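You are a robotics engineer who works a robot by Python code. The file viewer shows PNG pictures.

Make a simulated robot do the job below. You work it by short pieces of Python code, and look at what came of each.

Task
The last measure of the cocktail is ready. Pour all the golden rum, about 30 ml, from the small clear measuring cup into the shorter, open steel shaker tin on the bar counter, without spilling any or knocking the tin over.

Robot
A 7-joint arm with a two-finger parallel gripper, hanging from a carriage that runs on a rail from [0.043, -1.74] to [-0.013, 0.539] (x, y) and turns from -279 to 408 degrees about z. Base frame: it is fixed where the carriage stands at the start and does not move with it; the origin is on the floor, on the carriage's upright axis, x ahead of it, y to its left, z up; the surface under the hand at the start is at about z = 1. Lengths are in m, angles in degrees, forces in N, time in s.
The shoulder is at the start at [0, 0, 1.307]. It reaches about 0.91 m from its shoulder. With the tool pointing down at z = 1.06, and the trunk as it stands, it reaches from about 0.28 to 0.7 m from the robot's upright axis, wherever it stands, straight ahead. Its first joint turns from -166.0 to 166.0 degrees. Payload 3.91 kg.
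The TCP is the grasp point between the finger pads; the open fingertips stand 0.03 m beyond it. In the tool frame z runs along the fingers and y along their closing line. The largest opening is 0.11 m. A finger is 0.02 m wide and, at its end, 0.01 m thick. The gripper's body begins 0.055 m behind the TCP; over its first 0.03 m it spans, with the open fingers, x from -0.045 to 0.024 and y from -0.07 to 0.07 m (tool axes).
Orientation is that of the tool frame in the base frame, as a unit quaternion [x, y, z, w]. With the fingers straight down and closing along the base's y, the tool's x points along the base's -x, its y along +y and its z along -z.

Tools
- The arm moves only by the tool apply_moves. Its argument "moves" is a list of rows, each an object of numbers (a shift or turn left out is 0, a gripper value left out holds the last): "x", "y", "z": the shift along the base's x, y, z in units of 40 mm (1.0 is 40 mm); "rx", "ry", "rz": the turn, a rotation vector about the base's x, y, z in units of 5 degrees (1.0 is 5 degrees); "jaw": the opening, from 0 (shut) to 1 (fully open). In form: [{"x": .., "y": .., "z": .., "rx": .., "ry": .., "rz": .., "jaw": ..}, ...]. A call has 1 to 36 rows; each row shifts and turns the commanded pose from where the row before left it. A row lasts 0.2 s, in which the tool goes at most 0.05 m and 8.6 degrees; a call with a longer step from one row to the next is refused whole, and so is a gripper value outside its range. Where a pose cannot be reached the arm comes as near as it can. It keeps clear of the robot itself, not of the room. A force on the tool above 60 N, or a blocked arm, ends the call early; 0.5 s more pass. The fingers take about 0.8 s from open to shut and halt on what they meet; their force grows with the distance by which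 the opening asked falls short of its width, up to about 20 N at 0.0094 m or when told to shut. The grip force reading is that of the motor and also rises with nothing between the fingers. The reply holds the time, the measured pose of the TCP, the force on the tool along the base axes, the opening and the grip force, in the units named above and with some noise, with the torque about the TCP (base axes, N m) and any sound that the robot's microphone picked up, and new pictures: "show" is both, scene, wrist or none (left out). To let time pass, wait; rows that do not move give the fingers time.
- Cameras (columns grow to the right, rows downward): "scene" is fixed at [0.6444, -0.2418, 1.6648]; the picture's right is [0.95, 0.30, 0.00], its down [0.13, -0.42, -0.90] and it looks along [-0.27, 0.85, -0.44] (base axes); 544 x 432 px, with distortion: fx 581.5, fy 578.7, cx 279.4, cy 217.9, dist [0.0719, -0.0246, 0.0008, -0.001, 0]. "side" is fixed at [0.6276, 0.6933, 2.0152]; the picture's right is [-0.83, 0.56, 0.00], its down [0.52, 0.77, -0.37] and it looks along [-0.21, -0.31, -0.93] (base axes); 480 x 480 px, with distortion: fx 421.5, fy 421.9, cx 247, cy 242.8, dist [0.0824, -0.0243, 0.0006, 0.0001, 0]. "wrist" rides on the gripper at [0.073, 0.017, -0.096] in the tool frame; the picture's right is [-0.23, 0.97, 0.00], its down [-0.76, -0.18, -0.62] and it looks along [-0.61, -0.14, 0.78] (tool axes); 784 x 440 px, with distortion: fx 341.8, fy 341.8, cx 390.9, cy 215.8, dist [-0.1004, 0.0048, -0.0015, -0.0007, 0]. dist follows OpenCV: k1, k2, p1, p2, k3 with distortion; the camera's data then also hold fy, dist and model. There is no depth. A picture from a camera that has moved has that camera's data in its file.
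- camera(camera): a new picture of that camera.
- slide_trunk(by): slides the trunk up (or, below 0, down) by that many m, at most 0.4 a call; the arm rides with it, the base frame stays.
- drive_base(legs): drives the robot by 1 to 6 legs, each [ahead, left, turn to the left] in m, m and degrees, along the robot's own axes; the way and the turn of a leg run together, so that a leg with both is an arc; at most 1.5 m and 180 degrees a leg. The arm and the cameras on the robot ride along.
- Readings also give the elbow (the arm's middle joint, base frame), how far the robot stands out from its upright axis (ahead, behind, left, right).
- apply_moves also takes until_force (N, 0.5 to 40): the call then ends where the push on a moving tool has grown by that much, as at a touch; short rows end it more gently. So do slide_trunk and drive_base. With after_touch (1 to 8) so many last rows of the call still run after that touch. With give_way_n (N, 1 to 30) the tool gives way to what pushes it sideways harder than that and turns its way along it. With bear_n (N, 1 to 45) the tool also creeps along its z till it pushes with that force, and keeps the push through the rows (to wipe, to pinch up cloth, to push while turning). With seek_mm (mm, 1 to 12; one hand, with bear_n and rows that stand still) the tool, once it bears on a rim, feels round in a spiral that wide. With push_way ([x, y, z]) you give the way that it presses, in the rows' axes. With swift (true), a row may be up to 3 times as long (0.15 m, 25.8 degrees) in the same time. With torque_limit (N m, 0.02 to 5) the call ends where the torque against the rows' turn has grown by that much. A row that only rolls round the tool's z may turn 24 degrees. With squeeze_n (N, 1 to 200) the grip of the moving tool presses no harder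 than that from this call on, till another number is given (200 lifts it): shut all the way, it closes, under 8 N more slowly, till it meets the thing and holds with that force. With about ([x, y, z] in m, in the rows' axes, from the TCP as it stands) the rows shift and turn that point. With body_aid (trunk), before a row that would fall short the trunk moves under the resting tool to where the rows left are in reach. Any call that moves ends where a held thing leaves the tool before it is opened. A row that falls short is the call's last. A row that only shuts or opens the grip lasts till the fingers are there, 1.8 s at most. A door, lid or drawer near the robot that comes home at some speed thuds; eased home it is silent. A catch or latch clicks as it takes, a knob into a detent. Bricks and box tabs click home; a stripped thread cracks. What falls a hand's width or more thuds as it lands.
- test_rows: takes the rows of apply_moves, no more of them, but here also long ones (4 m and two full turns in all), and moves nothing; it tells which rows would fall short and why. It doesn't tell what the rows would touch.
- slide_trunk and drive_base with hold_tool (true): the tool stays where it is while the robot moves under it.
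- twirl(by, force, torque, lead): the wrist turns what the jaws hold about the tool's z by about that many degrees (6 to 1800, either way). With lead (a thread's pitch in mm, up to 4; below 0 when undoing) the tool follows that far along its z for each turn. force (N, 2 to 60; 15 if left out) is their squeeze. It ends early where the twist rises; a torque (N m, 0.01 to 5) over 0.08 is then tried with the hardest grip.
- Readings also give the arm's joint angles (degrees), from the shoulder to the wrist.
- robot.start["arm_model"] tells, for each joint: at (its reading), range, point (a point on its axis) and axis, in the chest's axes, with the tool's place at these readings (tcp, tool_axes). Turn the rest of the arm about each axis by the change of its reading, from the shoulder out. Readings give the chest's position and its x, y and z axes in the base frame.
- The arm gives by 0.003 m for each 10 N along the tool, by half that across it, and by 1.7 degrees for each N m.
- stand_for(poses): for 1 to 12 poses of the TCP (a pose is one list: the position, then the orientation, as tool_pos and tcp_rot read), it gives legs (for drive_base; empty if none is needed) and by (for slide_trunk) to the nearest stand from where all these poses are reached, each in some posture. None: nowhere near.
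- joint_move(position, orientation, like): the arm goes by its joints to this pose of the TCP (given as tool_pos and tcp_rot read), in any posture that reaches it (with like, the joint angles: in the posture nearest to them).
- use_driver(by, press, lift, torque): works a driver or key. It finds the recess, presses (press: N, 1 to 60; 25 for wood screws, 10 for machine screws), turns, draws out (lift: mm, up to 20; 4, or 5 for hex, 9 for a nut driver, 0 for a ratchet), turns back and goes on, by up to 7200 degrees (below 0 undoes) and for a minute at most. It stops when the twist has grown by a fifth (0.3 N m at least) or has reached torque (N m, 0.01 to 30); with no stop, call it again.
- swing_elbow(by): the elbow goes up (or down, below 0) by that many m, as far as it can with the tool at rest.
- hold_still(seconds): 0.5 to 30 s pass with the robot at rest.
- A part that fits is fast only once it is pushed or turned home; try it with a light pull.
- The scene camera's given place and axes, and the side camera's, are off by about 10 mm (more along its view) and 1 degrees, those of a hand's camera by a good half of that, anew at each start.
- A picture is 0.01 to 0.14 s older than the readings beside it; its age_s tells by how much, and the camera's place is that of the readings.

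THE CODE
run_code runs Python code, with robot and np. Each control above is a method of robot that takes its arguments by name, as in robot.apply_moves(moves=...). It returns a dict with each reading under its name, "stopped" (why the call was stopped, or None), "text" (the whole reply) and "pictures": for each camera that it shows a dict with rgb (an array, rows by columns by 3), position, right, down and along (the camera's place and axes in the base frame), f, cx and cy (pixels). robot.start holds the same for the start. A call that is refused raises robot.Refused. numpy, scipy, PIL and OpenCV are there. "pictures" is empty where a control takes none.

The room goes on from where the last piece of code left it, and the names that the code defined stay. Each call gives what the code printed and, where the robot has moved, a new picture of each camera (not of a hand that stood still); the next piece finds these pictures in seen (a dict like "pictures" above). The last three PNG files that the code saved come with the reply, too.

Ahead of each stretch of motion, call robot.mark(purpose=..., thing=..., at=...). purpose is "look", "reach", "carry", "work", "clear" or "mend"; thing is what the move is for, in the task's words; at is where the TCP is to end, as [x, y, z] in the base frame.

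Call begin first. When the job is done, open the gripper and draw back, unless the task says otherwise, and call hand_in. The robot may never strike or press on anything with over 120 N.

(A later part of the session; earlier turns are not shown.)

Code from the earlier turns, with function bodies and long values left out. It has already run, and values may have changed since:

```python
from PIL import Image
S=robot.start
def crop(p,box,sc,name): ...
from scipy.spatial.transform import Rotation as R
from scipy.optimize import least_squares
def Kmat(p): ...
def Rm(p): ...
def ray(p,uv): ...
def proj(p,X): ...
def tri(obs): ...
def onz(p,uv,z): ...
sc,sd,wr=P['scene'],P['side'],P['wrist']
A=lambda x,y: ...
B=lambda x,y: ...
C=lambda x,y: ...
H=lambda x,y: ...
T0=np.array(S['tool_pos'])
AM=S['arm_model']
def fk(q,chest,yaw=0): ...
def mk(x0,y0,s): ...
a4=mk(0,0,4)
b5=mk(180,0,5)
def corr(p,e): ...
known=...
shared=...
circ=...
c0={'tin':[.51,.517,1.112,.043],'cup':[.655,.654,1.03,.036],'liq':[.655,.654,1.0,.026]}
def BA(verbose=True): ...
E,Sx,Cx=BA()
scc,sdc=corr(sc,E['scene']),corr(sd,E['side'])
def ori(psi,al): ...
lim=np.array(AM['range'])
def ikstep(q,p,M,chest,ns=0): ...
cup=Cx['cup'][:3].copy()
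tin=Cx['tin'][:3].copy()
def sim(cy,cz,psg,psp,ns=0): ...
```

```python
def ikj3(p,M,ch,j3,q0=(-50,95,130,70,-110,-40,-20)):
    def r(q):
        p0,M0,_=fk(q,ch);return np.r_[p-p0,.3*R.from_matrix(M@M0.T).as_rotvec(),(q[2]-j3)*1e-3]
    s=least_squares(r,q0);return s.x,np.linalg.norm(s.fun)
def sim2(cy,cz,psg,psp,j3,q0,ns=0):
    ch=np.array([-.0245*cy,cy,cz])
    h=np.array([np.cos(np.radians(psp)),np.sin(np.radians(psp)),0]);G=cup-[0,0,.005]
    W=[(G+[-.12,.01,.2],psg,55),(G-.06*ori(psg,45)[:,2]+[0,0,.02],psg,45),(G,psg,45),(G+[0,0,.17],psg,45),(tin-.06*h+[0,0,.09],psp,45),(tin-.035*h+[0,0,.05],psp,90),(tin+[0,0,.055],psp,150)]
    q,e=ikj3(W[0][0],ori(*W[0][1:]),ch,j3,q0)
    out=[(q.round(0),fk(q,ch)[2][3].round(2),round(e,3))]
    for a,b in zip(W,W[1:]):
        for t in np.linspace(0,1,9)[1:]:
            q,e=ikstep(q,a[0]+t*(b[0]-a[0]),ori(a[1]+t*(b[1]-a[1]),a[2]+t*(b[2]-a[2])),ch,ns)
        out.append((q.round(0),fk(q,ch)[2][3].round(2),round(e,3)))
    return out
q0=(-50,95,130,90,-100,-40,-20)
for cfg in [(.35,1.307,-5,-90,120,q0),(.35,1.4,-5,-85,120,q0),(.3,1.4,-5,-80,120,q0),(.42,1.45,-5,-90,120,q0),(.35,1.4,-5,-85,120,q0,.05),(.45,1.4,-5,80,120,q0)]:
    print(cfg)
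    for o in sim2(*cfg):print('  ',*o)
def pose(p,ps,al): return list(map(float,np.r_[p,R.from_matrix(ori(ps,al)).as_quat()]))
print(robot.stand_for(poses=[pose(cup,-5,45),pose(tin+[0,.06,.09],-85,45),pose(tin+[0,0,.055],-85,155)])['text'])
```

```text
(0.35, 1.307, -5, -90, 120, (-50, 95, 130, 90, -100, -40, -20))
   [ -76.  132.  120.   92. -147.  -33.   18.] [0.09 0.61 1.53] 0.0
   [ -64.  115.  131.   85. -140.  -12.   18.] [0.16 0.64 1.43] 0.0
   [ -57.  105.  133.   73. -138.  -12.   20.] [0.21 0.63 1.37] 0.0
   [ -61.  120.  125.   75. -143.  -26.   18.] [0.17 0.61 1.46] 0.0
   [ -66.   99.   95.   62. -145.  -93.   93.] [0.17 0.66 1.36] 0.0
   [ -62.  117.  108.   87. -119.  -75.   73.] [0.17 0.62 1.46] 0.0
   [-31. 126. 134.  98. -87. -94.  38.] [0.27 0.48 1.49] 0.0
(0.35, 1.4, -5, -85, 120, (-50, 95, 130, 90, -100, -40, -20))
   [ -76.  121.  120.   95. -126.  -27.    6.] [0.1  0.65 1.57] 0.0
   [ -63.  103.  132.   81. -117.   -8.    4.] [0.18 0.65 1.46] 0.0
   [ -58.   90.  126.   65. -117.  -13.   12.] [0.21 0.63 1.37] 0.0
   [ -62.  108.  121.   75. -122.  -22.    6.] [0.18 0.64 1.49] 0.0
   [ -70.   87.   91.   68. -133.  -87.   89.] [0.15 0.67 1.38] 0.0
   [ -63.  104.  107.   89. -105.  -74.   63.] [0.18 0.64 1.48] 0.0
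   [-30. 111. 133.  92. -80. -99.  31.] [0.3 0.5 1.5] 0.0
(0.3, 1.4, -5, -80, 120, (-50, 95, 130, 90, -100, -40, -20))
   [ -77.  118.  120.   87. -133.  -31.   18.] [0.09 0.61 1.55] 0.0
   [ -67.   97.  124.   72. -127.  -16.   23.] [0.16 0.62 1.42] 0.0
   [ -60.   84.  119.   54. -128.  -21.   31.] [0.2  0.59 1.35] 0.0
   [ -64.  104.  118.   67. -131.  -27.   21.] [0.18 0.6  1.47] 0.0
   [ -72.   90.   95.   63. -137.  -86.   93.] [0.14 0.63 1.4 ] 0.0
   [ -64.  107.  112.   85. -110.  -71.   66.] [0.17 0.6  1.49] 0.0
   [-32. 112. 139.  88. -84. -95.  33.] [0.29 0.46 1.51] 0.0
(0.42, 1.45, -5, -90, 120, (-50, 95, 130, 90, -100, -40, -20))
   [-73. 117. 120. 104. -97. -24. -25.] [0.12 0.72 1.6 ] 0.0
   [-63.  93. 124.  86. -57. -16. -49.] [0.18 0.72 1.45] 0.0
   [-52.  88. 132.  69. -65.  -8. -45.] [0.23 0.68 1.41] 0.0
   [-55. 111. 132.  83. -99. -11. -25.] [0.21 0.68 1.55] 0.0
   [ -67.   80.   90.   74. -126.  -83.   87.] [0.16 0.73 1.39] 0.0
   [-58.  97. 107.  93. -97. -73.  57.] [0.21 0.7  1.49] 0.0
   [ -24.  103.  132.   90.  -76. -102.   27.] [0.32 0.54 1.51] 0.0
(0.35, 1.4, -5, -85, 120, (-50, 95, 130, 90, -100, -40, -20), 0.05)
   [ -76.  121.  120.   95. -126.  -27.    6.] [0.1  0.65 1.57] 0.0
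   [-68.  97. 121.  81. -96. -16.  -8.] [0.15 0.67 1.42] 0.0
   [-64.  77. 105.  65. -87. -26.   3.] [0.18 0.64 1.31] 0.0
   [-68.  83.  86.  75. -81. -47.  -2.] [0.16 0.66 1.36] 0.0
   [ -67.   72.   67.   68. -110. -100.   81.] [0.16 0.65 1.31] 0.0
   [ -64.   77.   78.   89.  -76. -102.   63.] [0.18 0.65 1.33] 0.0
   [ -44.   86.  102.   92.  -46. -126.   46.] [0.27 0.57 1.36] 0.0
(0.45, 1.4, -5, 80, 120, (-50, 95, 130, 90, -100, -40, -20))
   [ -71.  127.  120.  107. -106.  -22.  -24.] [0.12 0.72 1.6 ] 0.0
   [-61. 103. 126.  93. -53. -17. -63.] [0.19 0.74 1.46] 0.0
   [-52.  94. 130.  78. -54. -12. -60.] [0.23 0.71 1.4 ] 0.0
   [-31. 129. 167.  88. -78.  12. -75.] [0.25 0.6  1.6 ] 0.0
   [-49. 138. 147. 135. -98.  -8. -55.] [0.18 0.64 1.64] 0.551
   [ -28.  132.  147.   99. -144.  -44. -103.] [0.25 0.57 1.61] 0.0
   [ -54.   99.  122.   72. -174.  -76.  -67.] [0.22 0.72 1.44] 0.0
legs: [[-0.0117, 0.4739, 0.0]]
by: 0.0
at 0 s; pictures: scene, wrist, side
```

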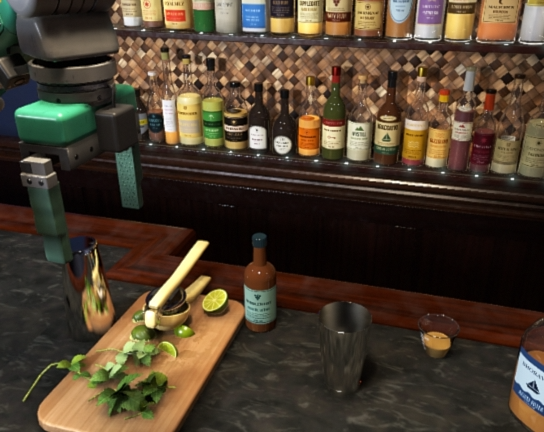

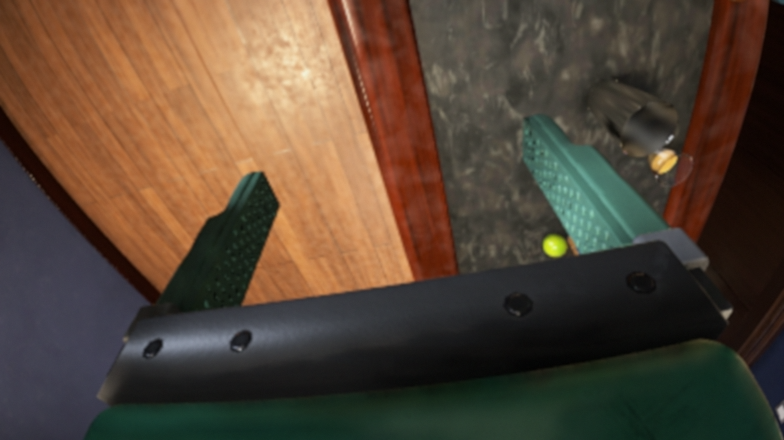

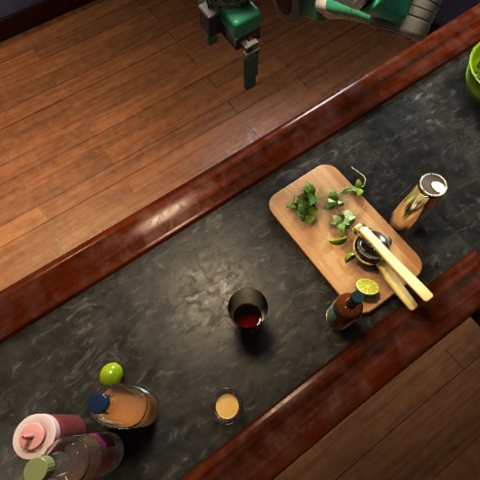

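```python
def rd(r):
    print({k:r[k] for k in ['stopped','time_s','tool_pos','tcp_rot','wrist_force','moment','opening','finger_force','joint angles','elbow','chest position'] if k in r})
robot.mark(purpose='reach',thing='small clear measuring cup',at=[0.314,0.548,1.45])
r=robot.slide_trunk(by=0.11,hold_tool=True);print(r['text'])
if not r['stopped']:
    r=robot.drive_base(legs=[[-0.0088,0.36,0]]);print(r['text'])
```

```text
time_s: 2.2
tool_pos: [0.3222, 0.1886, 1.4498]
tcp_rot: [-0.001, 1.0, 0.001, 0.0]
wrist_force: [-0.3, -0.8, -0.6]
moment: [0.01, 0.02, 0.0]
opening: 0.1099
finger_force: 0.0
joint angles: [-90.8, 108.1, 62.4, 114.2, -118.9, -105.9, -32.1]
elbow: [0.0273, 0.3334, 1.5418]
trunk travel left (down, up): [-0.419, 0.161]
robot x, y, heading: [0.0012, 0.001, 0.0]
stands out: [0.376, 0.094, 0.412, 0.094]
chest position: [-0.0, 0.001, 1.4139]
chest axes: [[1.0, 0.0, 0.0], [0.0, 1.0, 0.0], [0.0, 0.0, 1.0]]
time_s: 4.7
tool_pos: [0.3153, 0.5497, 1.4489]
tcp_rot: [0.0, 1.0, 0.001, 0.0]
wrist_force: [0.2, -0.3, -0.7]
moment: [0.01, 0.02, -0.01]
opening: 0.1099
finger_force: 0.0
joint angles: [-90.8, 108.2, 62.4, 114.2, -118.9, -105.9, -32.0]
elbow: [0.022, 0.6949, 1.5434]
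trunk travel left (down, up): [-0.417, 0.163]
robot x, y, heading: [-0.0083, 0.3643, 0.1]
stands out: [0.376, 0.094, 0.412, 0.094]
chest position: [-0.0088, 0.3622, 1.4161]
chest axes: [[1.0, -0.0016, 0.0], [0.0016, 1.0, 0.0], [0.0, 0.0, 1.0]]
at 5 s; pictures: scene, wrist, side
```

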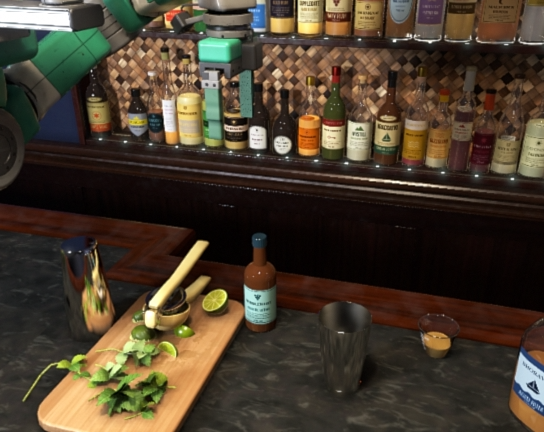

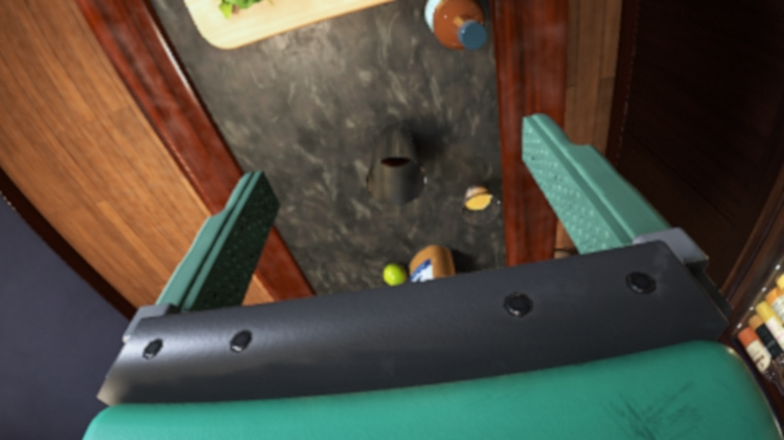

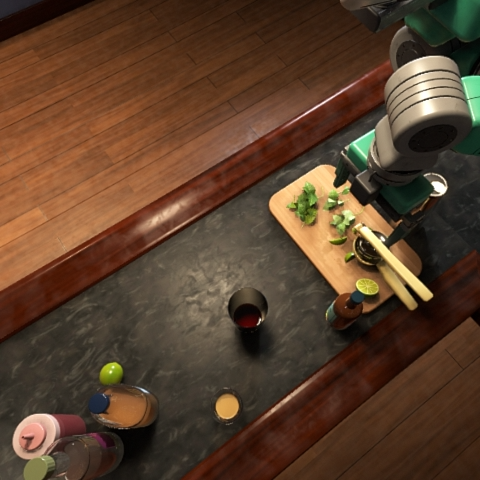

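```python
from PIL import ImageDraw
V1=dict(seen);r1=r
def circle(c,rad,n=48):
    th=np.linspace(0,2*np.pi,n,endpoint=False);return np.array(c[:3])+rad*np.c_[np.cos(th),np.sin(th),0*th]
def over(p,cam,box,s,name,extra=[],g=1,std=True):
    a=(255*(p['rgb']/255.)**g).astype(np.uint8)
    im=Image.fromarray(a).crop(box);im=im.resize((im.width*s,im.height*s),Image.BICUBIC);d=ImageDraw.Draw(im);pc=corr(p,E[cam])
    for X in ([circle(Cx[k],Cx[k][3],24) for k in Cx] if std else [])+extra:
        X=np.atleast_2d(X);c=(X-pc['position'])@Rm(pc).T;X=X[(c[:,2]>0)&(np.hypot(c[:,0],c[:,1])<2*c[:,2])]
        if len(X)==0: continue
        for u in proj(pc,X):
            x,y=(u[0]-box[0]+.5)*s,(u[1]-box[1]+.5)*s;d.ellipse([x-1.5,y-1.5,x+1.5,y+1.5],fill=(0,255,255))
    im.save(name)
def tips(r):
    M=R.from_quat(r['tcp_rot']).as_matrix();o=r['opening']/2
    return np.array([np.array(r['tool_pos'])+M@[dx,s*(o+dy),.03] for s in(-1,1) for dx in(-.01,.01) for dy in (0,.01)])
over(V1['wrist'],'wrist',(350,110,520,230),7,'a.png',g=.7)
over(V1['scene'],'scene',(190,70,270,150),9,'b.png',[tips(r1)])
over(V1['side'],'side',(320,140,430,260),7,'c.png',[tips(r1)],g=.7)
for o in sim2(.362,1.416,-25,-85,118,q0):print('  ',*o)
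def rows(start,W,jaw=None):
    p,M=start;out=[]
    for w in W:
        d=(w[0]-p)/.04;rv=np.degrees(R.from_matrix(w[1]@M.T).as_rotvec())/5
        row=dict(zip(['x','y','z','rx','ry','rz'],map(float,np.r_[d,rv])))
        if len(w)>2: row['jaw']=w[2]
        out.append(row);p,M=w[0],w[1]
    return out
def cur(r): return np.array(r['tool_pos']),R.from_quat(r['tcp_rot']).as_matrix()
G=cup-[0,0,.005]
W=[(G+[-.08,.035,.11],ori(-25,55)),(G,ori(-25,48)),(G+[0,0,.17],ori(-25,48)),(tin+[0,.06,.09],ori(-85,48)),(tin+[0,.035,.05],ori(-85,90)),(tin+[0,0,.055],ori(-85,158))]
print(robot.test_rows(moves=rows(cur(r),W))['text'])
```

```text
[ -76.  115.  118.   89. -143.  -35.   41.] [0.1  0.67 1.55] 0.0
   [ -67.   89.  116.   66. -141.  -31.   56.] [0.16 0.67 1.39] 0.0
   [ -57.   80.  114.   50. -141.  -33.   62.] [0.21 0.63 1.34] 0.0
   [ -62.   99.  114.   65. -143.  -36.   48.] [0.19 0.66 1.46] 0.0
   [ -69.   93.  103.   70. -143.  -79.   94.] [0.15 0.68 1.43] 0.0
   [ -57.  113.  121.   90. -116.  -62.   65.] [0.2  0.63 1.54] 0.0
   [-20. 115. 148.  91. -90. -89.  29.] [0.31 0.46 1.54] 0.0
every row is in reach
at 5 s; pictures: scene, wrist, side, a.png, b.png, c.png
```

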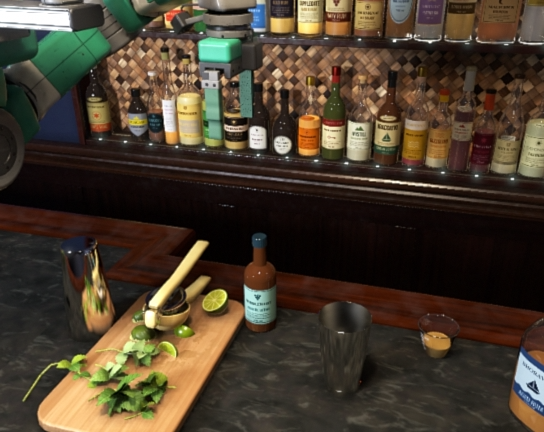

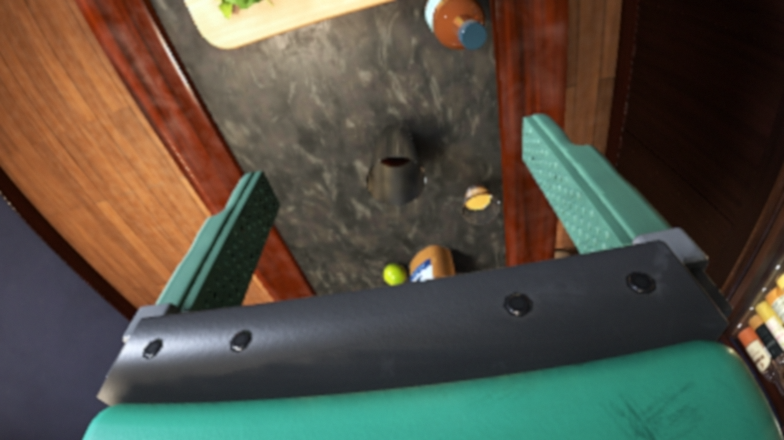

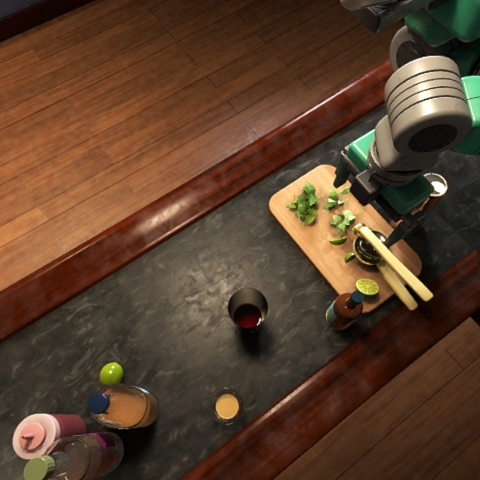

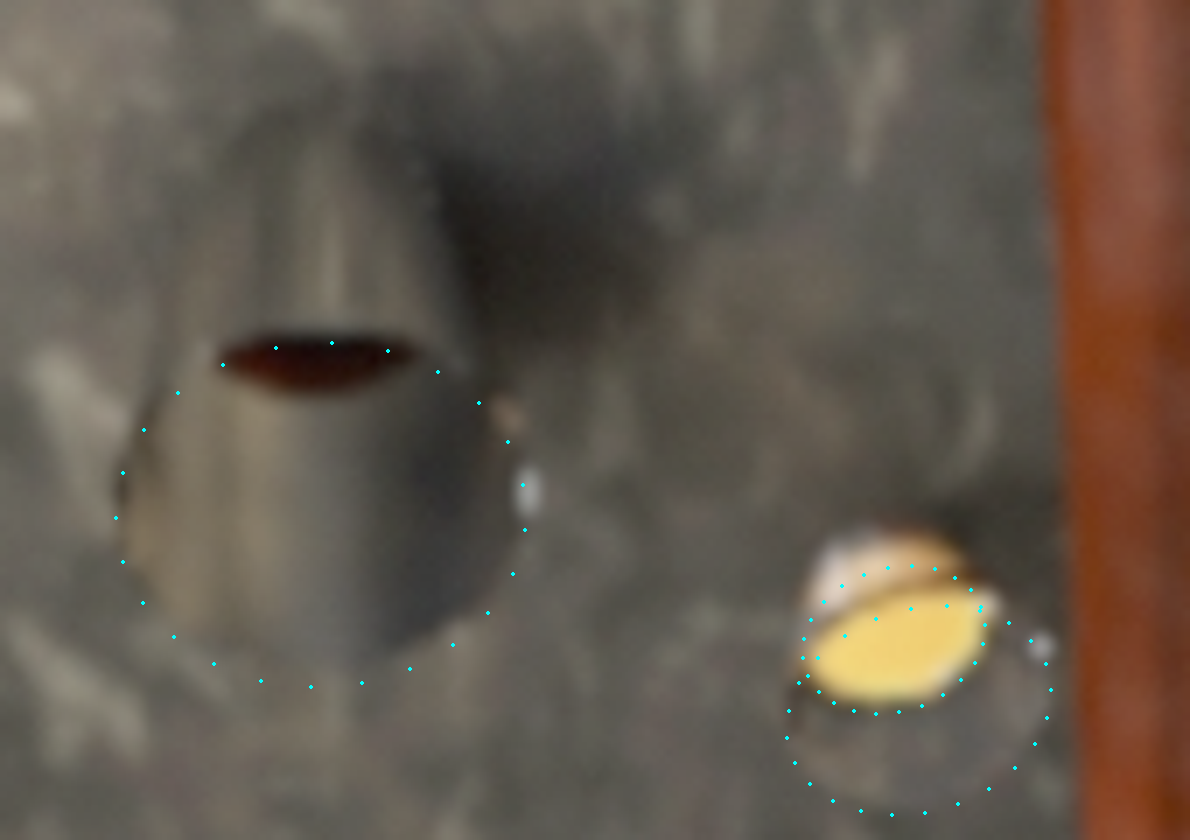

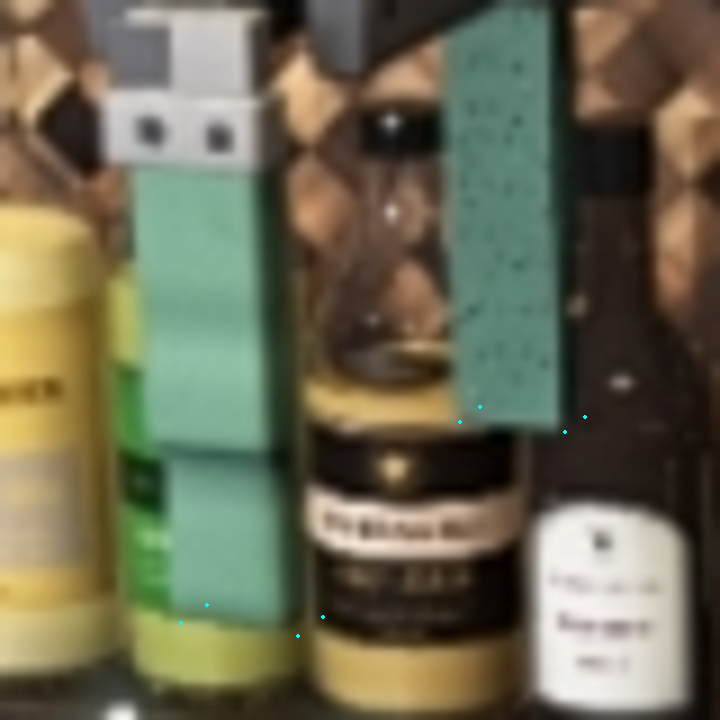

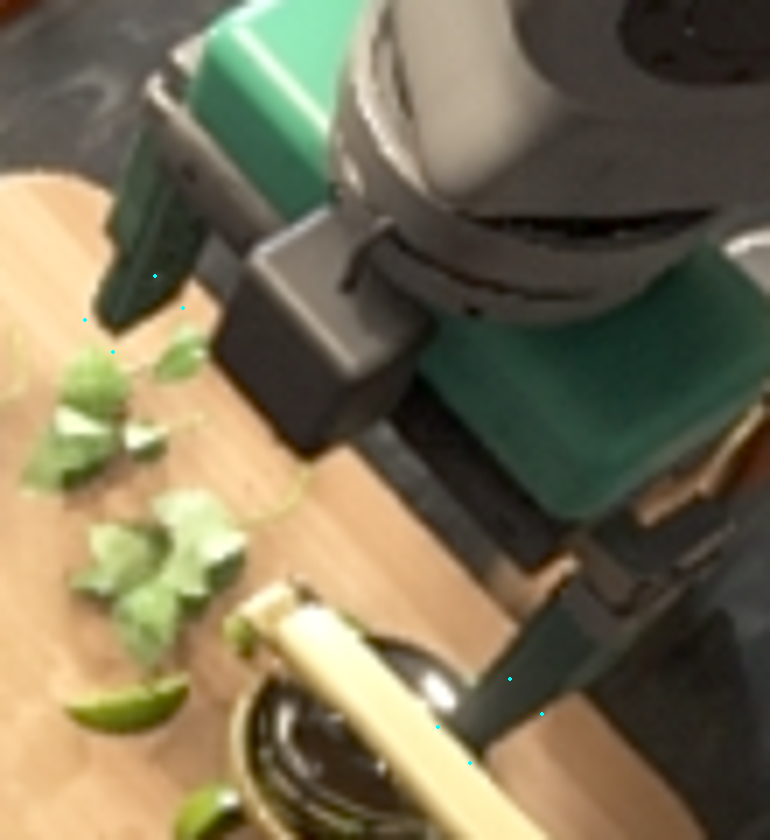

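```python
w=mk(350,110,7);s9=mk(190,70,9);s7=mk(320,140,7);tp=tips(r1)
circ['tin'].append(('wrist',V1['wrist'],[w(*p) for p in [(218,358),(320,334),(415,350),(528,490),(118,490),(430,648)]]))
circ['cup'].append(('wrist',V1['wrist'],[w(*p) for p in [(1040,645),(880,592),(950,582),(792,700)]]))
circ['liq'].append(('wrist',V1['wrist'],[w(*p) for p in [(880,704),(988,630),(803,660)]]))
shared['bit'].append(('wrist',V1['wrist'],(472,35)));shared['lime'].append(('wrist',V1['wrist'],(394.5,273.5)))
known+=[('scene',sc,tp[1],s9(173,615)),('scene',sc,tp[3],s9(283,625)),('scene',sc,tp[4],s9(460,420)),('scene',sc,tp[6],s9(560,428)),('side',sd,tp[2],s7(116,336))]
E,Sx,Cx=BA();cup=Cx['cup'][:3].copy();tin=Cx['tin'][:3].copy()
ch=np.array(r['chest position']);PS=-22;AL=48
G=cup-[0,0,.005];W1=G+[-.07,.028,.10]
q1,e=ikj3(W1,ori(PS,53),ch,125,(-67,89,116,66,-141,-31,56));print(q1,e)
qa=np.array(r['joint angles'])
for t in np.linspace(0,1,9):
    p,M,pts=fk(qa+t*(q1-qa),ch);print(p.round(3),'cam',(p+M@[.073,.017,-.096]).round(3),'wrist',pts[5].round(3),'elbow',pts[3].round(3))
```

```text
rms 2.8912622680939877 max 18.630581255593484
scene [ 0.0089 -0.0121 -0.0047] [-0.3431  0.9122 -0.1459]
side [ 0.0034 -0.0064  0.0118] [ 0.1028 -0.0058  0.194 ]
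wrist [-0.0036  0.0021  0.0004] [-0.1392 -1.0985  0.4535]
{'bit': array([0.3188, 0.63  , 1.1896]), 'half': array([0.2304, 0.6138, 1.0454]), 'lime': array([0.821 , 0.4517, 1.0182]), 'tall': array([0.0199, 0.5236, 1.1825]), 'sq': array([0.1646, 0.7075, 1.1129])}
{'tin': array([0.5046, 0.5173, 1.1322, 0.0418]), 'cup': array([0.6446, 0.6494, 1.0542, 0.0347]), 'liq': array([0.6451, 0.6496, 1.0223, 0.0252])}
sd {'tin': array([0.0019, 0.0014, 0.0017, 0.0003]), 'cup': array([0.0025, 0.002 , 0.0028, 0.0005]), 'liq': array([0.0028, 0.002 , 0.003 , 0.0007])}
[ -67.5475  101.9017  125.       75.0234 -143.3663  -29.73     46.6809] 9.275806499310862e-07
[0.314 0.55  1.45 ] cam [0.241 0.567 1.546] wrist [0.314 0.55  1.655] elbow [0.02  0.695 1.544]
[0.356 0.54  1.418] cam [0.283 0.581 1.507] wrist [0.352 0.576 1.62 ] elbow [0.039 0.696 1.535]
[0.397 0.535 1.385] cam [0.323 0.593 1.463] wrist [0.386 0.6   1.579] elbow [0.057 0.696 1.525]
[0.437 0.536 1.35 ] cam [0.36  0.605 1.414] wrist [0.413 0.622 1.534] elbow [0.075 0.695 1.516]
[0.475 0.546 1.311] cam [0.394 0.619 1.364] wrist [0.435 0.643 1.487] elbow [0.093 0.693 1.506]
[0.509 0.565 1.27 ] cam [0.422 0.638 1.313] wrist [0.45  0.663 1.439] elbow [0.109 0.69  1.496]
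[0.538 0.593 1.227] cam [0.445 0.664 1.263] wrist [0.459 0.683 1.393] elbow [0.125 0.686 1.487]
[0.56  0.631 1.186] cam [0.463 0.696 1.219] wrist [0.462 0.703 1.351] elbow [0.14  0.682 1.477]
[0.575 0.677 1.149] cam [0.473 0.737 1.182] wrist [0.46  0.724 1.313] elbow [0.154 0.676 1.468]
at 5 s; pictures: none, as the robot has not moved
```

```python
known=known[:-5]+[('scene',sc,tp[3],s9(173,615)),('scene',sc,tp[1],s9(283,625)),('scene',sc,tp[6],s9(460,420)),('scene',sc,tp[4],s9(560,428)),('side',sd,tp[0],s7(116,336))]
E,Sx,Cx=BA();cup=Cx['cup'][:3].copy();tin=Cx['tin'][:3].copy()
assert np.linalg.norm(cup-[.648,.648,1.057])<.01
G=cup-[0,0,.005];W1=G+[-.085,.034,.145]
q1,e=ikj3(W1,ori(PS,55),ch,125,q1);print(q1,e)
robot.mark(purpose='reach',thing='small clear measuring cup',at=list(map(float,G)))
po=pose(W1,PS,55)
r=robot.joint_move(position=po[:3],orientation=po[3:],like=list(map(float,q1)));print(r['text'])
```

```text
rms 0.7603008104932754 max 2.284198505815367
scene [ 0.0061 -0.0127 -0.0068] [-0.2556  0.5685 -0.2416]
side [-0.0016  0.0018  0.0107] [-0.3462 -0.1728 -0.2629]
wrist [-0.003   0.0012  0.0005] [ 0.2699 -0.8794  0.4002]
{'bit': array([0.3215, 0.6299, 1.1874]), 'half': array([0.2338, 0.6145, 1.0443]), 'lime': array([0.8229, 0.4484, 1.0216]), 'tall': array([0.0215, 0.5264, 1.1808]), 'sq': array([0.1686, 0.7092, 1.1112])}
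{'tin': array([0.5076, 0.5158, 1.132 , 0.0419]), 'cup': array([0.6488, 0.6471, 1.0541, 0.0347]), 'liq': array([0.6493, 0.647 , 1.0224, 0.0252])}
sd {'tin': array([0.0019, 0.0012, 0.0017, 0.0003]), 'cup': array([0.0026, 0.0018, 0.0027, 0.0005]), 'liq': array([0.0029, 0.0018, 0.0029, 0.0007])}
[ -68.7404  108.299   125.       78.0198 -145.6531  -32.8855   44.9331] 4.826864373533314e-09
time_s: 6.8
tool_pos: [0.5637, 0.6815, 1.1944]
tcp_rot: [0.183, 0.936, -0.058, 0.295]
wrist_force: [0.2, 0.8, 0.0]
moment: [-0.02, -0.01, -0.01]
opening: 0.1099
finger_force: 0.0
joint angles: [-70.6, 105.4, 120.2, 77.7, -137.8, -35.3, 40.5]
elbow: [0.1365, 0.68, 1.4925]
trunk travel left (down, up): [-0.417, 0.163]
robot x, y, heading: [-0.0083, 0.3648, 0.1]
stands out: [0.62, 0.094, 0.422, 0.094]
chest position: [-0.0086, 0.3627, 1.4155]
chest axes: [[1.0, -0.0016, 0.0], [0.0016, 1.0, 0.0], [0.0, 0.0, 1.0]]
at 7 s; pictures: scene, wrist, side
```

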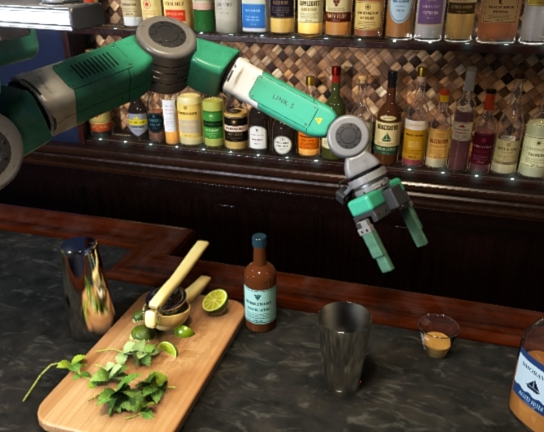

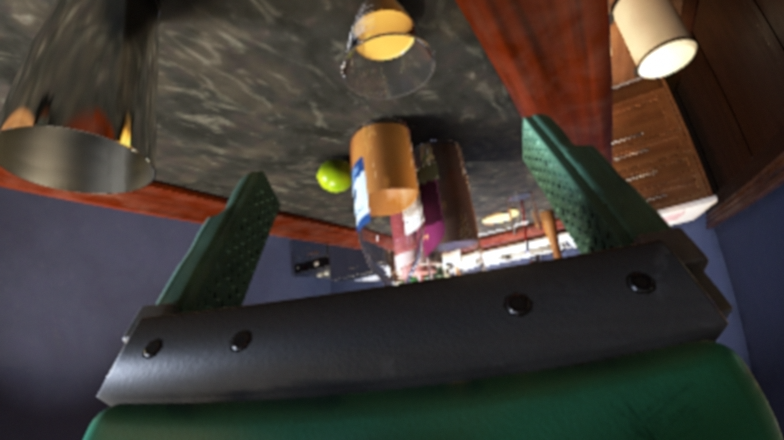

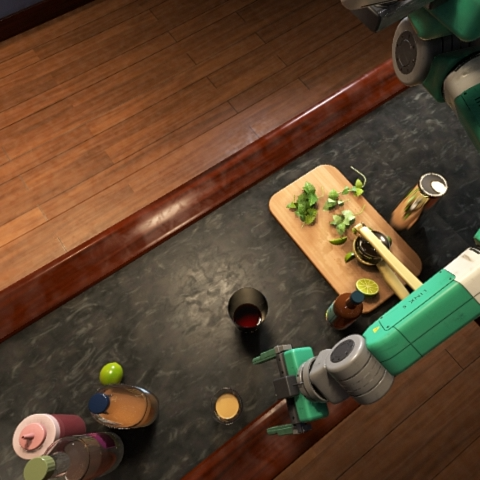

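```python
V2=dict(seen);r2=r
over(V2['wrist'],'wrist',(320,0,460,115),8,'a.png',g=.7)
over(V2['wrist'],'wrist',(0,90,180,210),6,'b.png',g=.7)
over(V2['scene'],'scene',(325,160,470,370),5,'c1.png',[tips(r2)],g=.7)
over(V2['side'],'side',(200,270,330,480),5,'c2.png',[tips(r2)],g=.7)
def hcat(ns,o):
    I=[Image.open(n) for n in ns];im=Image.new('RGB',(sum(i.width for i in I),max(i.height for i in I)));x=0
    for i in I: im.paste(i,(x,0));x+=i.width
    import os
    for n in ns: os.remove(n)
    im.save(o)
hcat(['c1.png','c2.png'],'c.png')
```

```text
at 7 s; pictures: a.png, b.png, c.png
```

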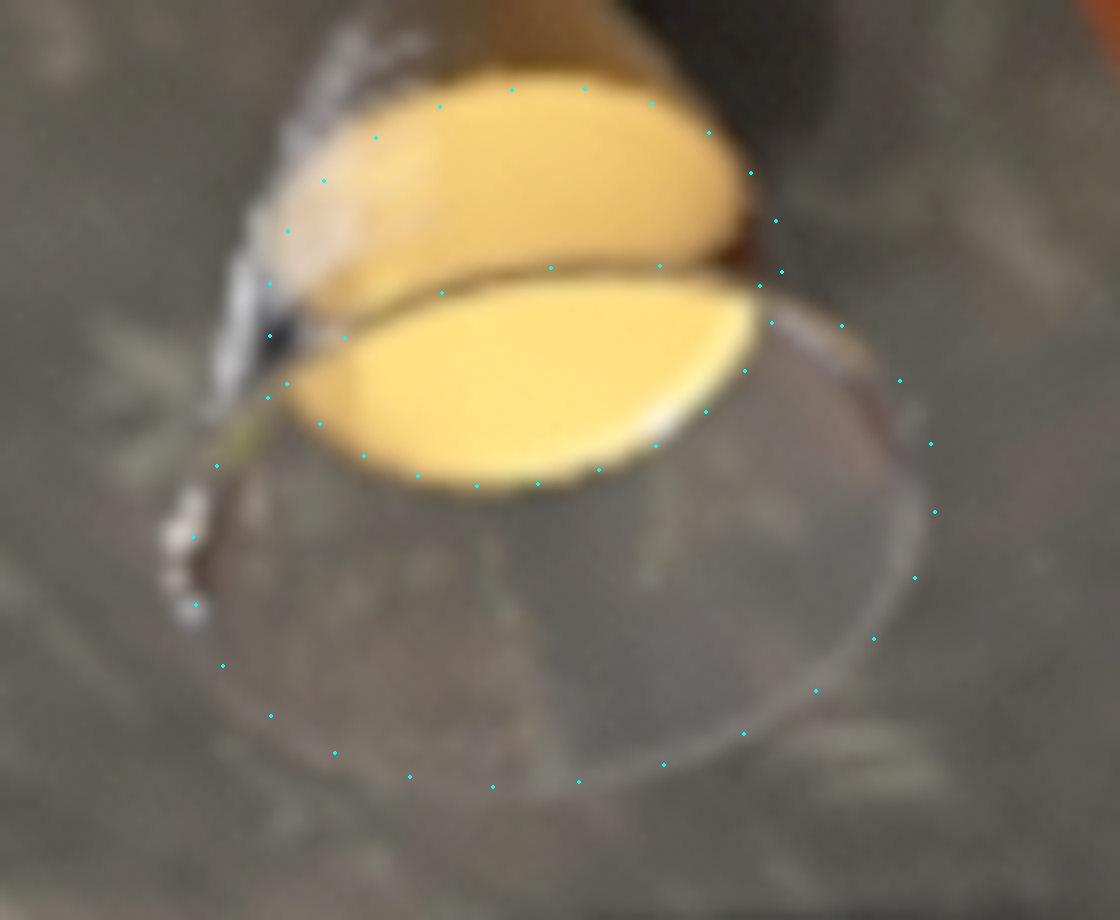

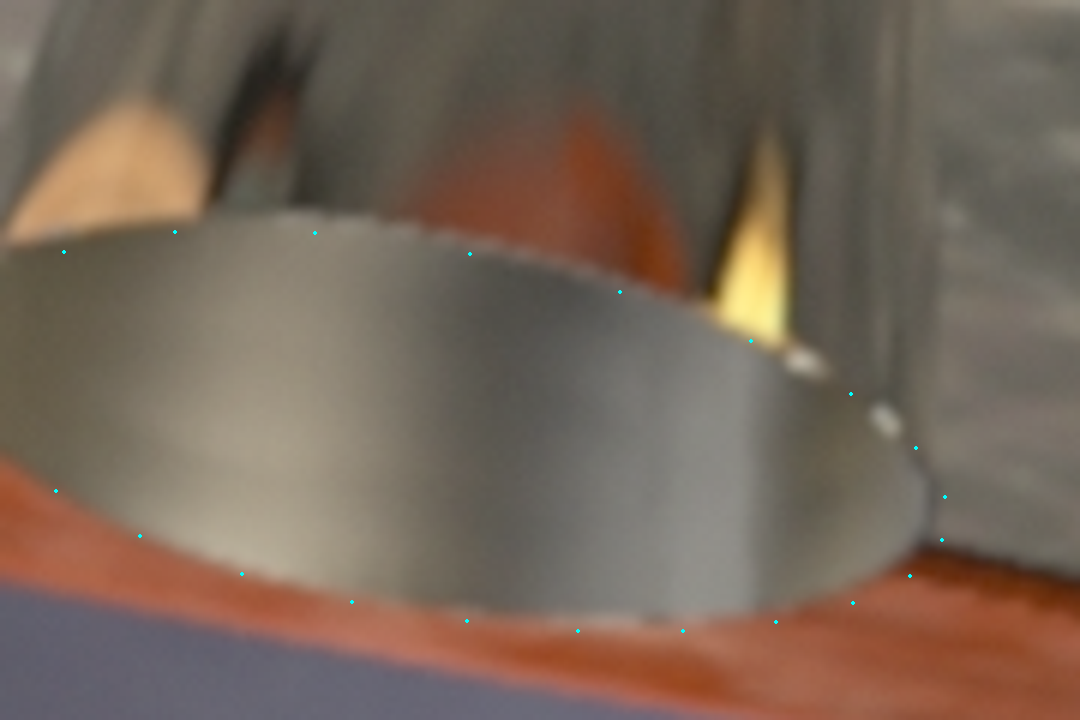

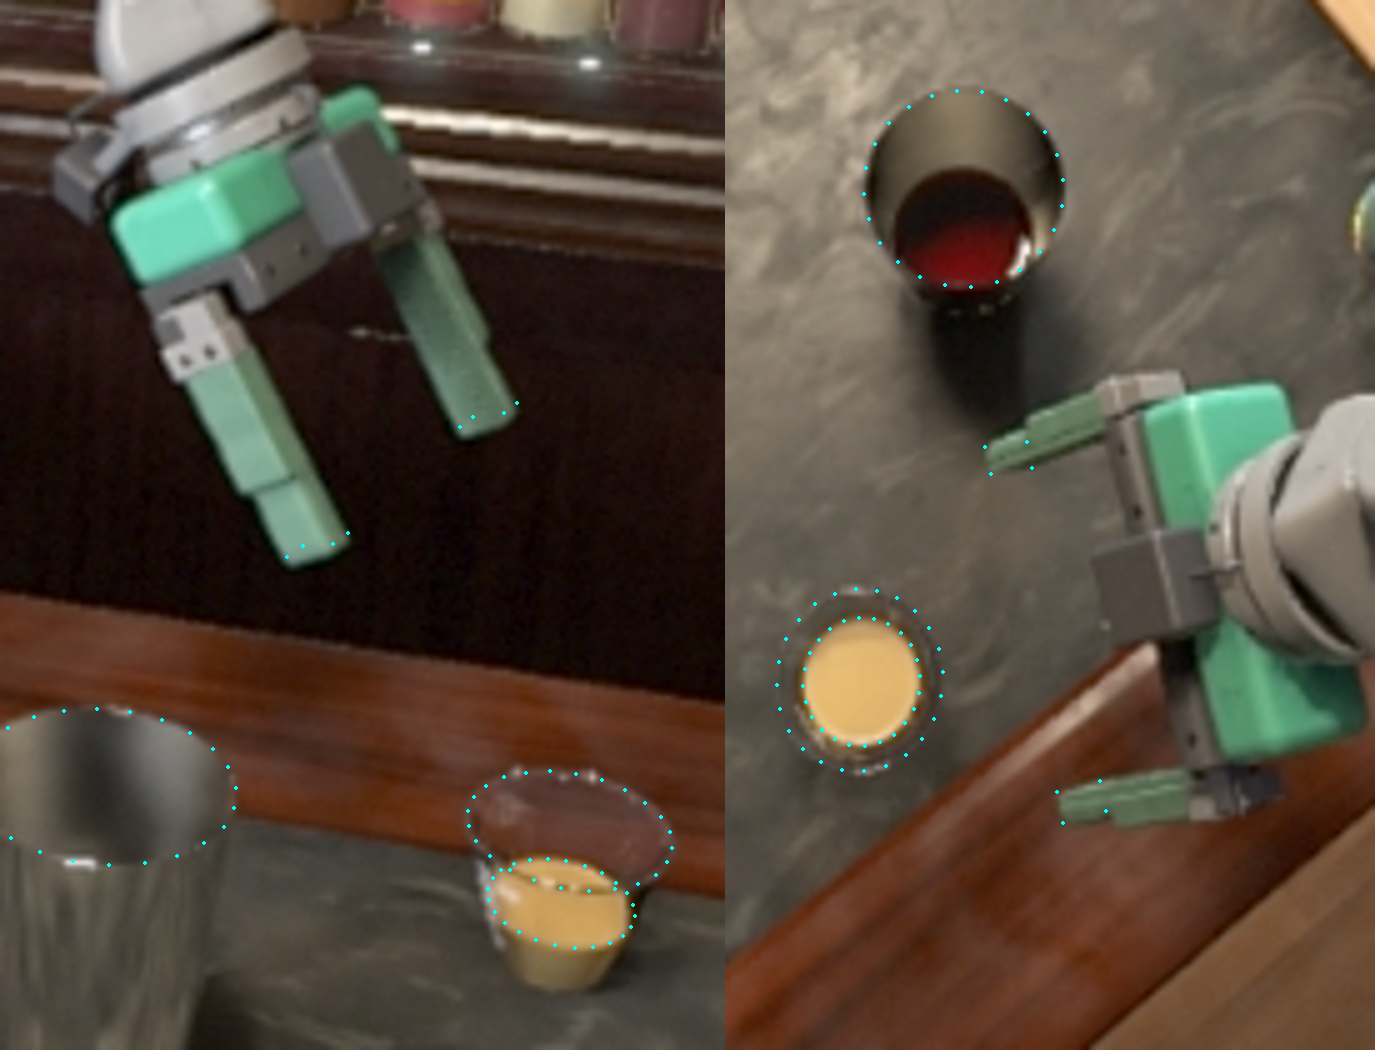

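```python
w=mk(320,0,8);w2=mk(0,90,6);s5=mk(325,160,5);d5=mk(200,270,5);tp=tips(r2)
circ['cup'].append(('wrist',V2['wrist'],[w(*p) for p in [(440,287),(600,260),(800,308),(915,515),(850,655),(700,752),(560,788),(188,610),(178,540),(235,425)]]))
circ['liq'].append(('wrist',V2['wrist'],[w(*p) for p in [(480,490),(330,440),(660,440),(755,320),(540,70),(370,118),(690,115)]]))
circ['tin'].append(('wrist',V2['wrist'],[w2(*p) for p in [(100,226),(300,213),(500,248),(750,338),(885,420),(928,510),(800,602),(600,624),(300,586),(100,515)]]))
known+=[('scene',sc,tp[3],s5(288,567)),('scene',sc,tp[1],s5(337,553)),('scene',sc,tp[6],s5(462,438)),('scene',sc,tp[4],s5(507,425)),('side',sd,tp[0],d5(992-725,473)),('side',sd,tp[5],d5(1064-725,821))]
E,Sx,Cx=BA();cup=Cx['cup'][:3].copy();tin=Cx['tin'][:3].copy()
assert np.linalg.norm(cup-[.648,.647,1.054])<.006
G=cup-[0,0,.003]
p0,M0=cur(r);ctrl=G+[-.03,.012,.07]
W=[]
for t in np.linspace(0,1,11)[1:]:
    s=t*t*(3-2*t);W.append(((1-s)**2*p0+2*s*(1-s)*ctrl+s*s*G,ori(PS,55+(AL-55)*s),1-.1*s))
mv=rows((p0,M0),W);t=robot.test_rows(moves=mv)['text'];print(t)
if t.startswith('every'):
    robot.mark(purpose='reach',thing='small clear measuring cup',at=list(map(float,G)))
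    r=robot.apply_moves(moves=mv);print(r['text'])
```

```text
rms 0.8093021439291258 max 2.7686294725379517
scene [ 0.005  -0.0104 -0.0044] [-0.4658  0.5447 -0.2784]
side [-0.0055  0.0039  0.011 ] [-0.4878 -0.4956 -0.2191]
wrist [-0.0031  0.0019  0.0007] [ 0.0682 -0.993   0.4095]
{'bit': array([0.3208, 0.6303, 1.1887]), 'half': array([0.2329, 0.6155, 1.0463]), 'lime': array([0.8206, 0.4497, 1.0216]), 'tall': array([0.0208, 0.5276, 1.1825]), 'sq': array([0.1679, 0.7101, 1.1133])}
{'tin': array([0.5063, 0.517 , 1.132 , 0.0416]), 'cup': array([0.6467, 0.6475, 1.0556, 0.0344]), 'liq': array([0.6467, 0.6475, 1.0237, 0.0255])}
sd {'tin': array([0.0006, 0.0007, 0.0006, 0.0002]), 'cup': array([0.0009, 0.0007, 0.0009, 0.0003]), 'liq': array([0.001 , 0.0007, 0.0011, 0.0003])}
every row is in reach
time_s: 9.1
tool_pos: [0.6466, 0.6472, 1.0537]
tcp_rot: [0.175, 0.917, -0.067, 0.353]
wrist_force: [0.2, 0.2, -1.0]
moment: [0.01, -0.01, 0.02]
opening: 0.1002
finger_force: 0.1
joint angles: [-57.2, 81.5, 115.4, 52.8, -134.2, -30.6, 51.4]
elbow: [0.2116, 0.6338, 1.344]
joints allow a turn about the tool's z of: [130.0, -240.0]
trunk travel left (down, up): [-0.417, 0.163]
robot x, y, heading: [-0.0083, 0.3648, 0.1]
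stands out: [0.702, 0.098, 0.398, 0.098]
chest position: [-0.0094, 0.3627, 1.415]
chest axes: [[1.0, -0.0016, 0.0], [0.0016, 1.0, 0.0], [0.0, 0.0, 1.0]]
at 9 s; pictures: scene, wrist, side
```

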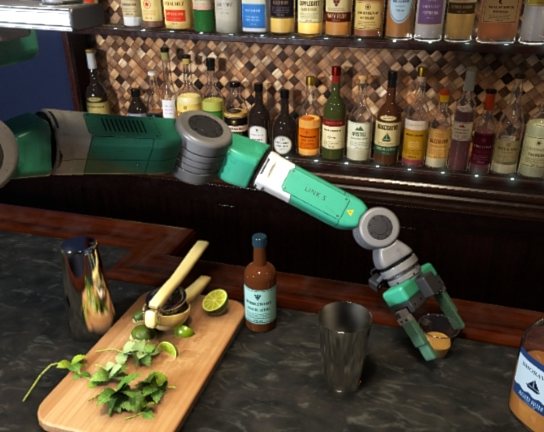

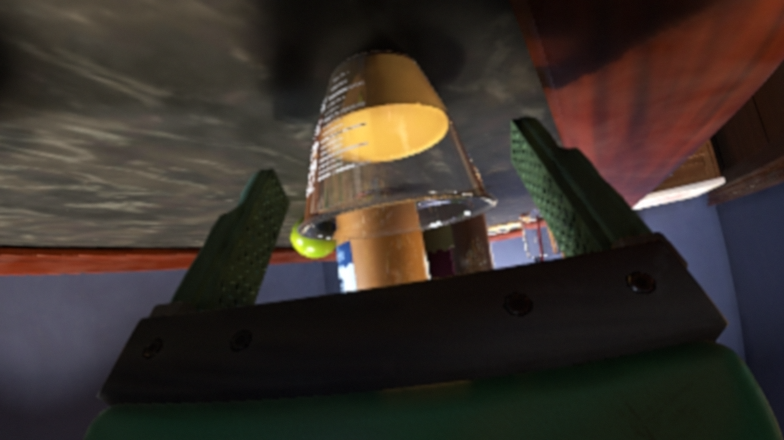

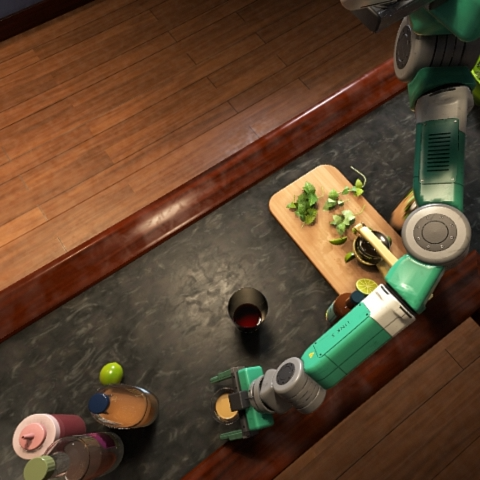

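```python
V3=dict(seen);r3=r
over(V3['wrist'],'wrist',(240,30,570,290),4,'a.png',[tips(r3),circle([cup[0],cup[1],1.0],.019,24)],g=.7)
F=[]
for i in range(3):
    c=robot.camera(camera='wrist');F.append(c.get('wrist_force'))
print(F,c.keys())
```

```text
[None, None, None] dict_keys(['stopped', 'text', 'taken', 'pictures'])
at 9 s; pictures: a.png
```

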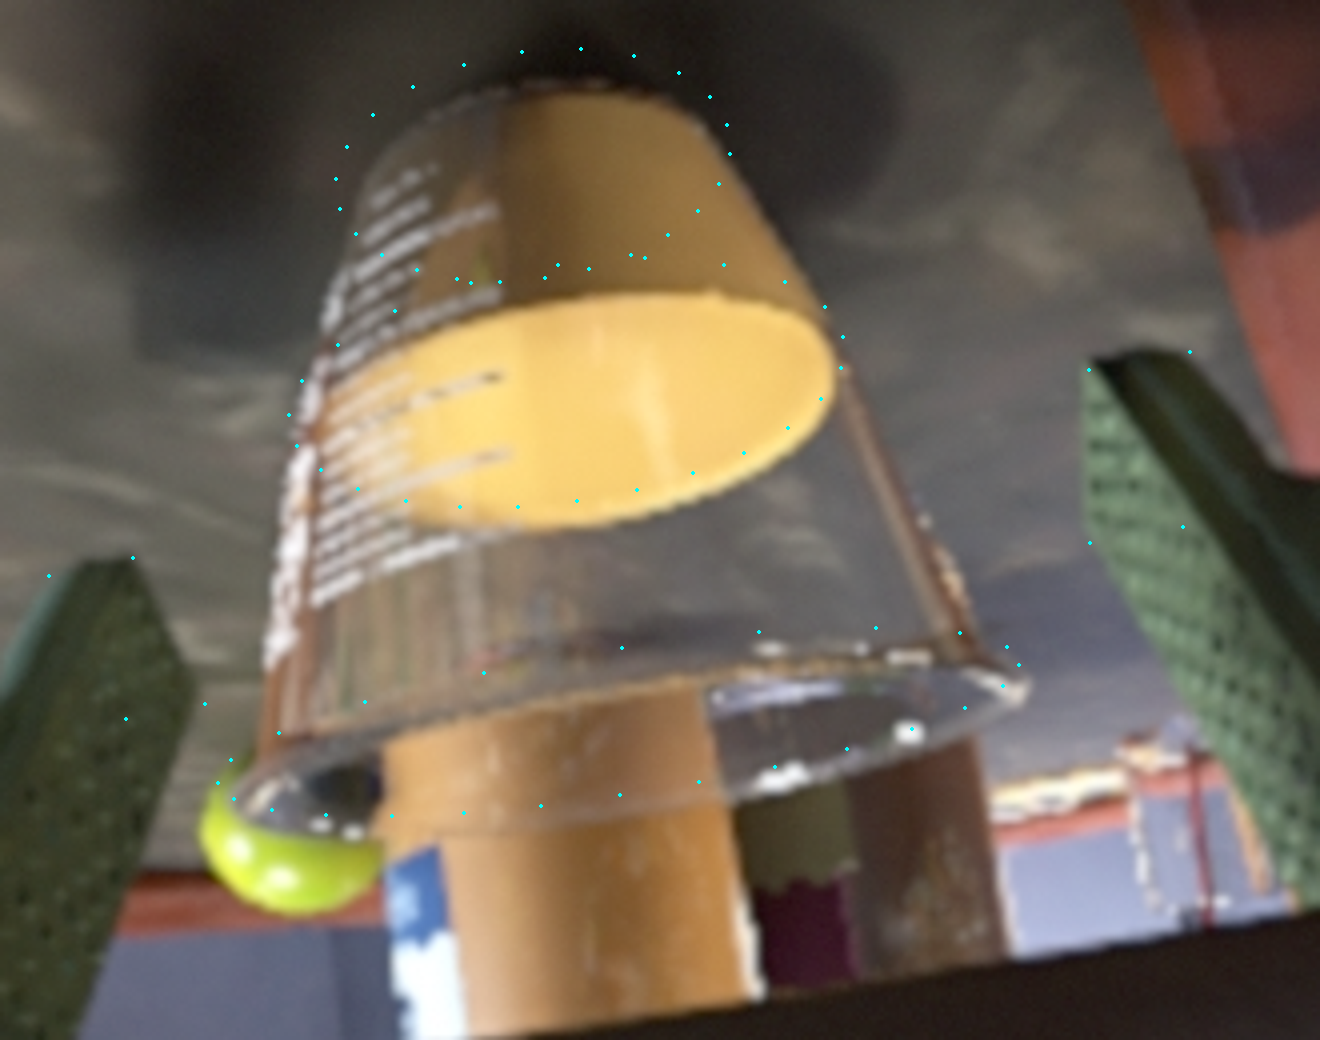

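```python
robot.mark(purpose='reach',thing='small clear measuring cup',at=list(map(float,G)))
r=robot.apply_moves(moves=[{'jaw':.75},{'jaw':.66},{'jaw':0}],squeeze_n=15);print(r['text'])
r4=r;c=robot.camera(camera='wrist')['pictures']['wrist'];V4=c
over(c,'wrist',(240,30,570,290),4,'a.png',[tips(r)],g=.7)
```

```text
time_s: 10.5
tool_pos: [0.6466, 0.6473, 1.0536]
tcp_rot: [0.175, 0.917, -0.068, 0.353]
wrist_force: [-0.1, -0.4, 0.0]
mean force: [-0.15, 0.31, 0.07]
moment: [0.02, 0.0, 0.0]
opening: 0.0681
finger_force: 13.4
joint angles: [-57.2, 81.5, 115.4, 52.9, -134.2, -30.6, 51.3]
elbow: [0.2116, 0.6338, 1.344]
joints allow a turn about the tool's z of: [130.0, -240.0]
trunk travel left (down, up): [-0.417, 0.163]
robot x, y, heading: [-0.0083, 0.3648, 0.1]
stands out: [0.697, 0.098, 0.398, 0.098]
chest position: [-0.0094, 0.3627, 1.415]
chest axes: [[1.0, -0.0016, 0.0], [0.0016, 1.0, 0.0], [0.0, 0.0, 1.0]]
at 11 s; pictures: scene, wrist, side, a.png
```

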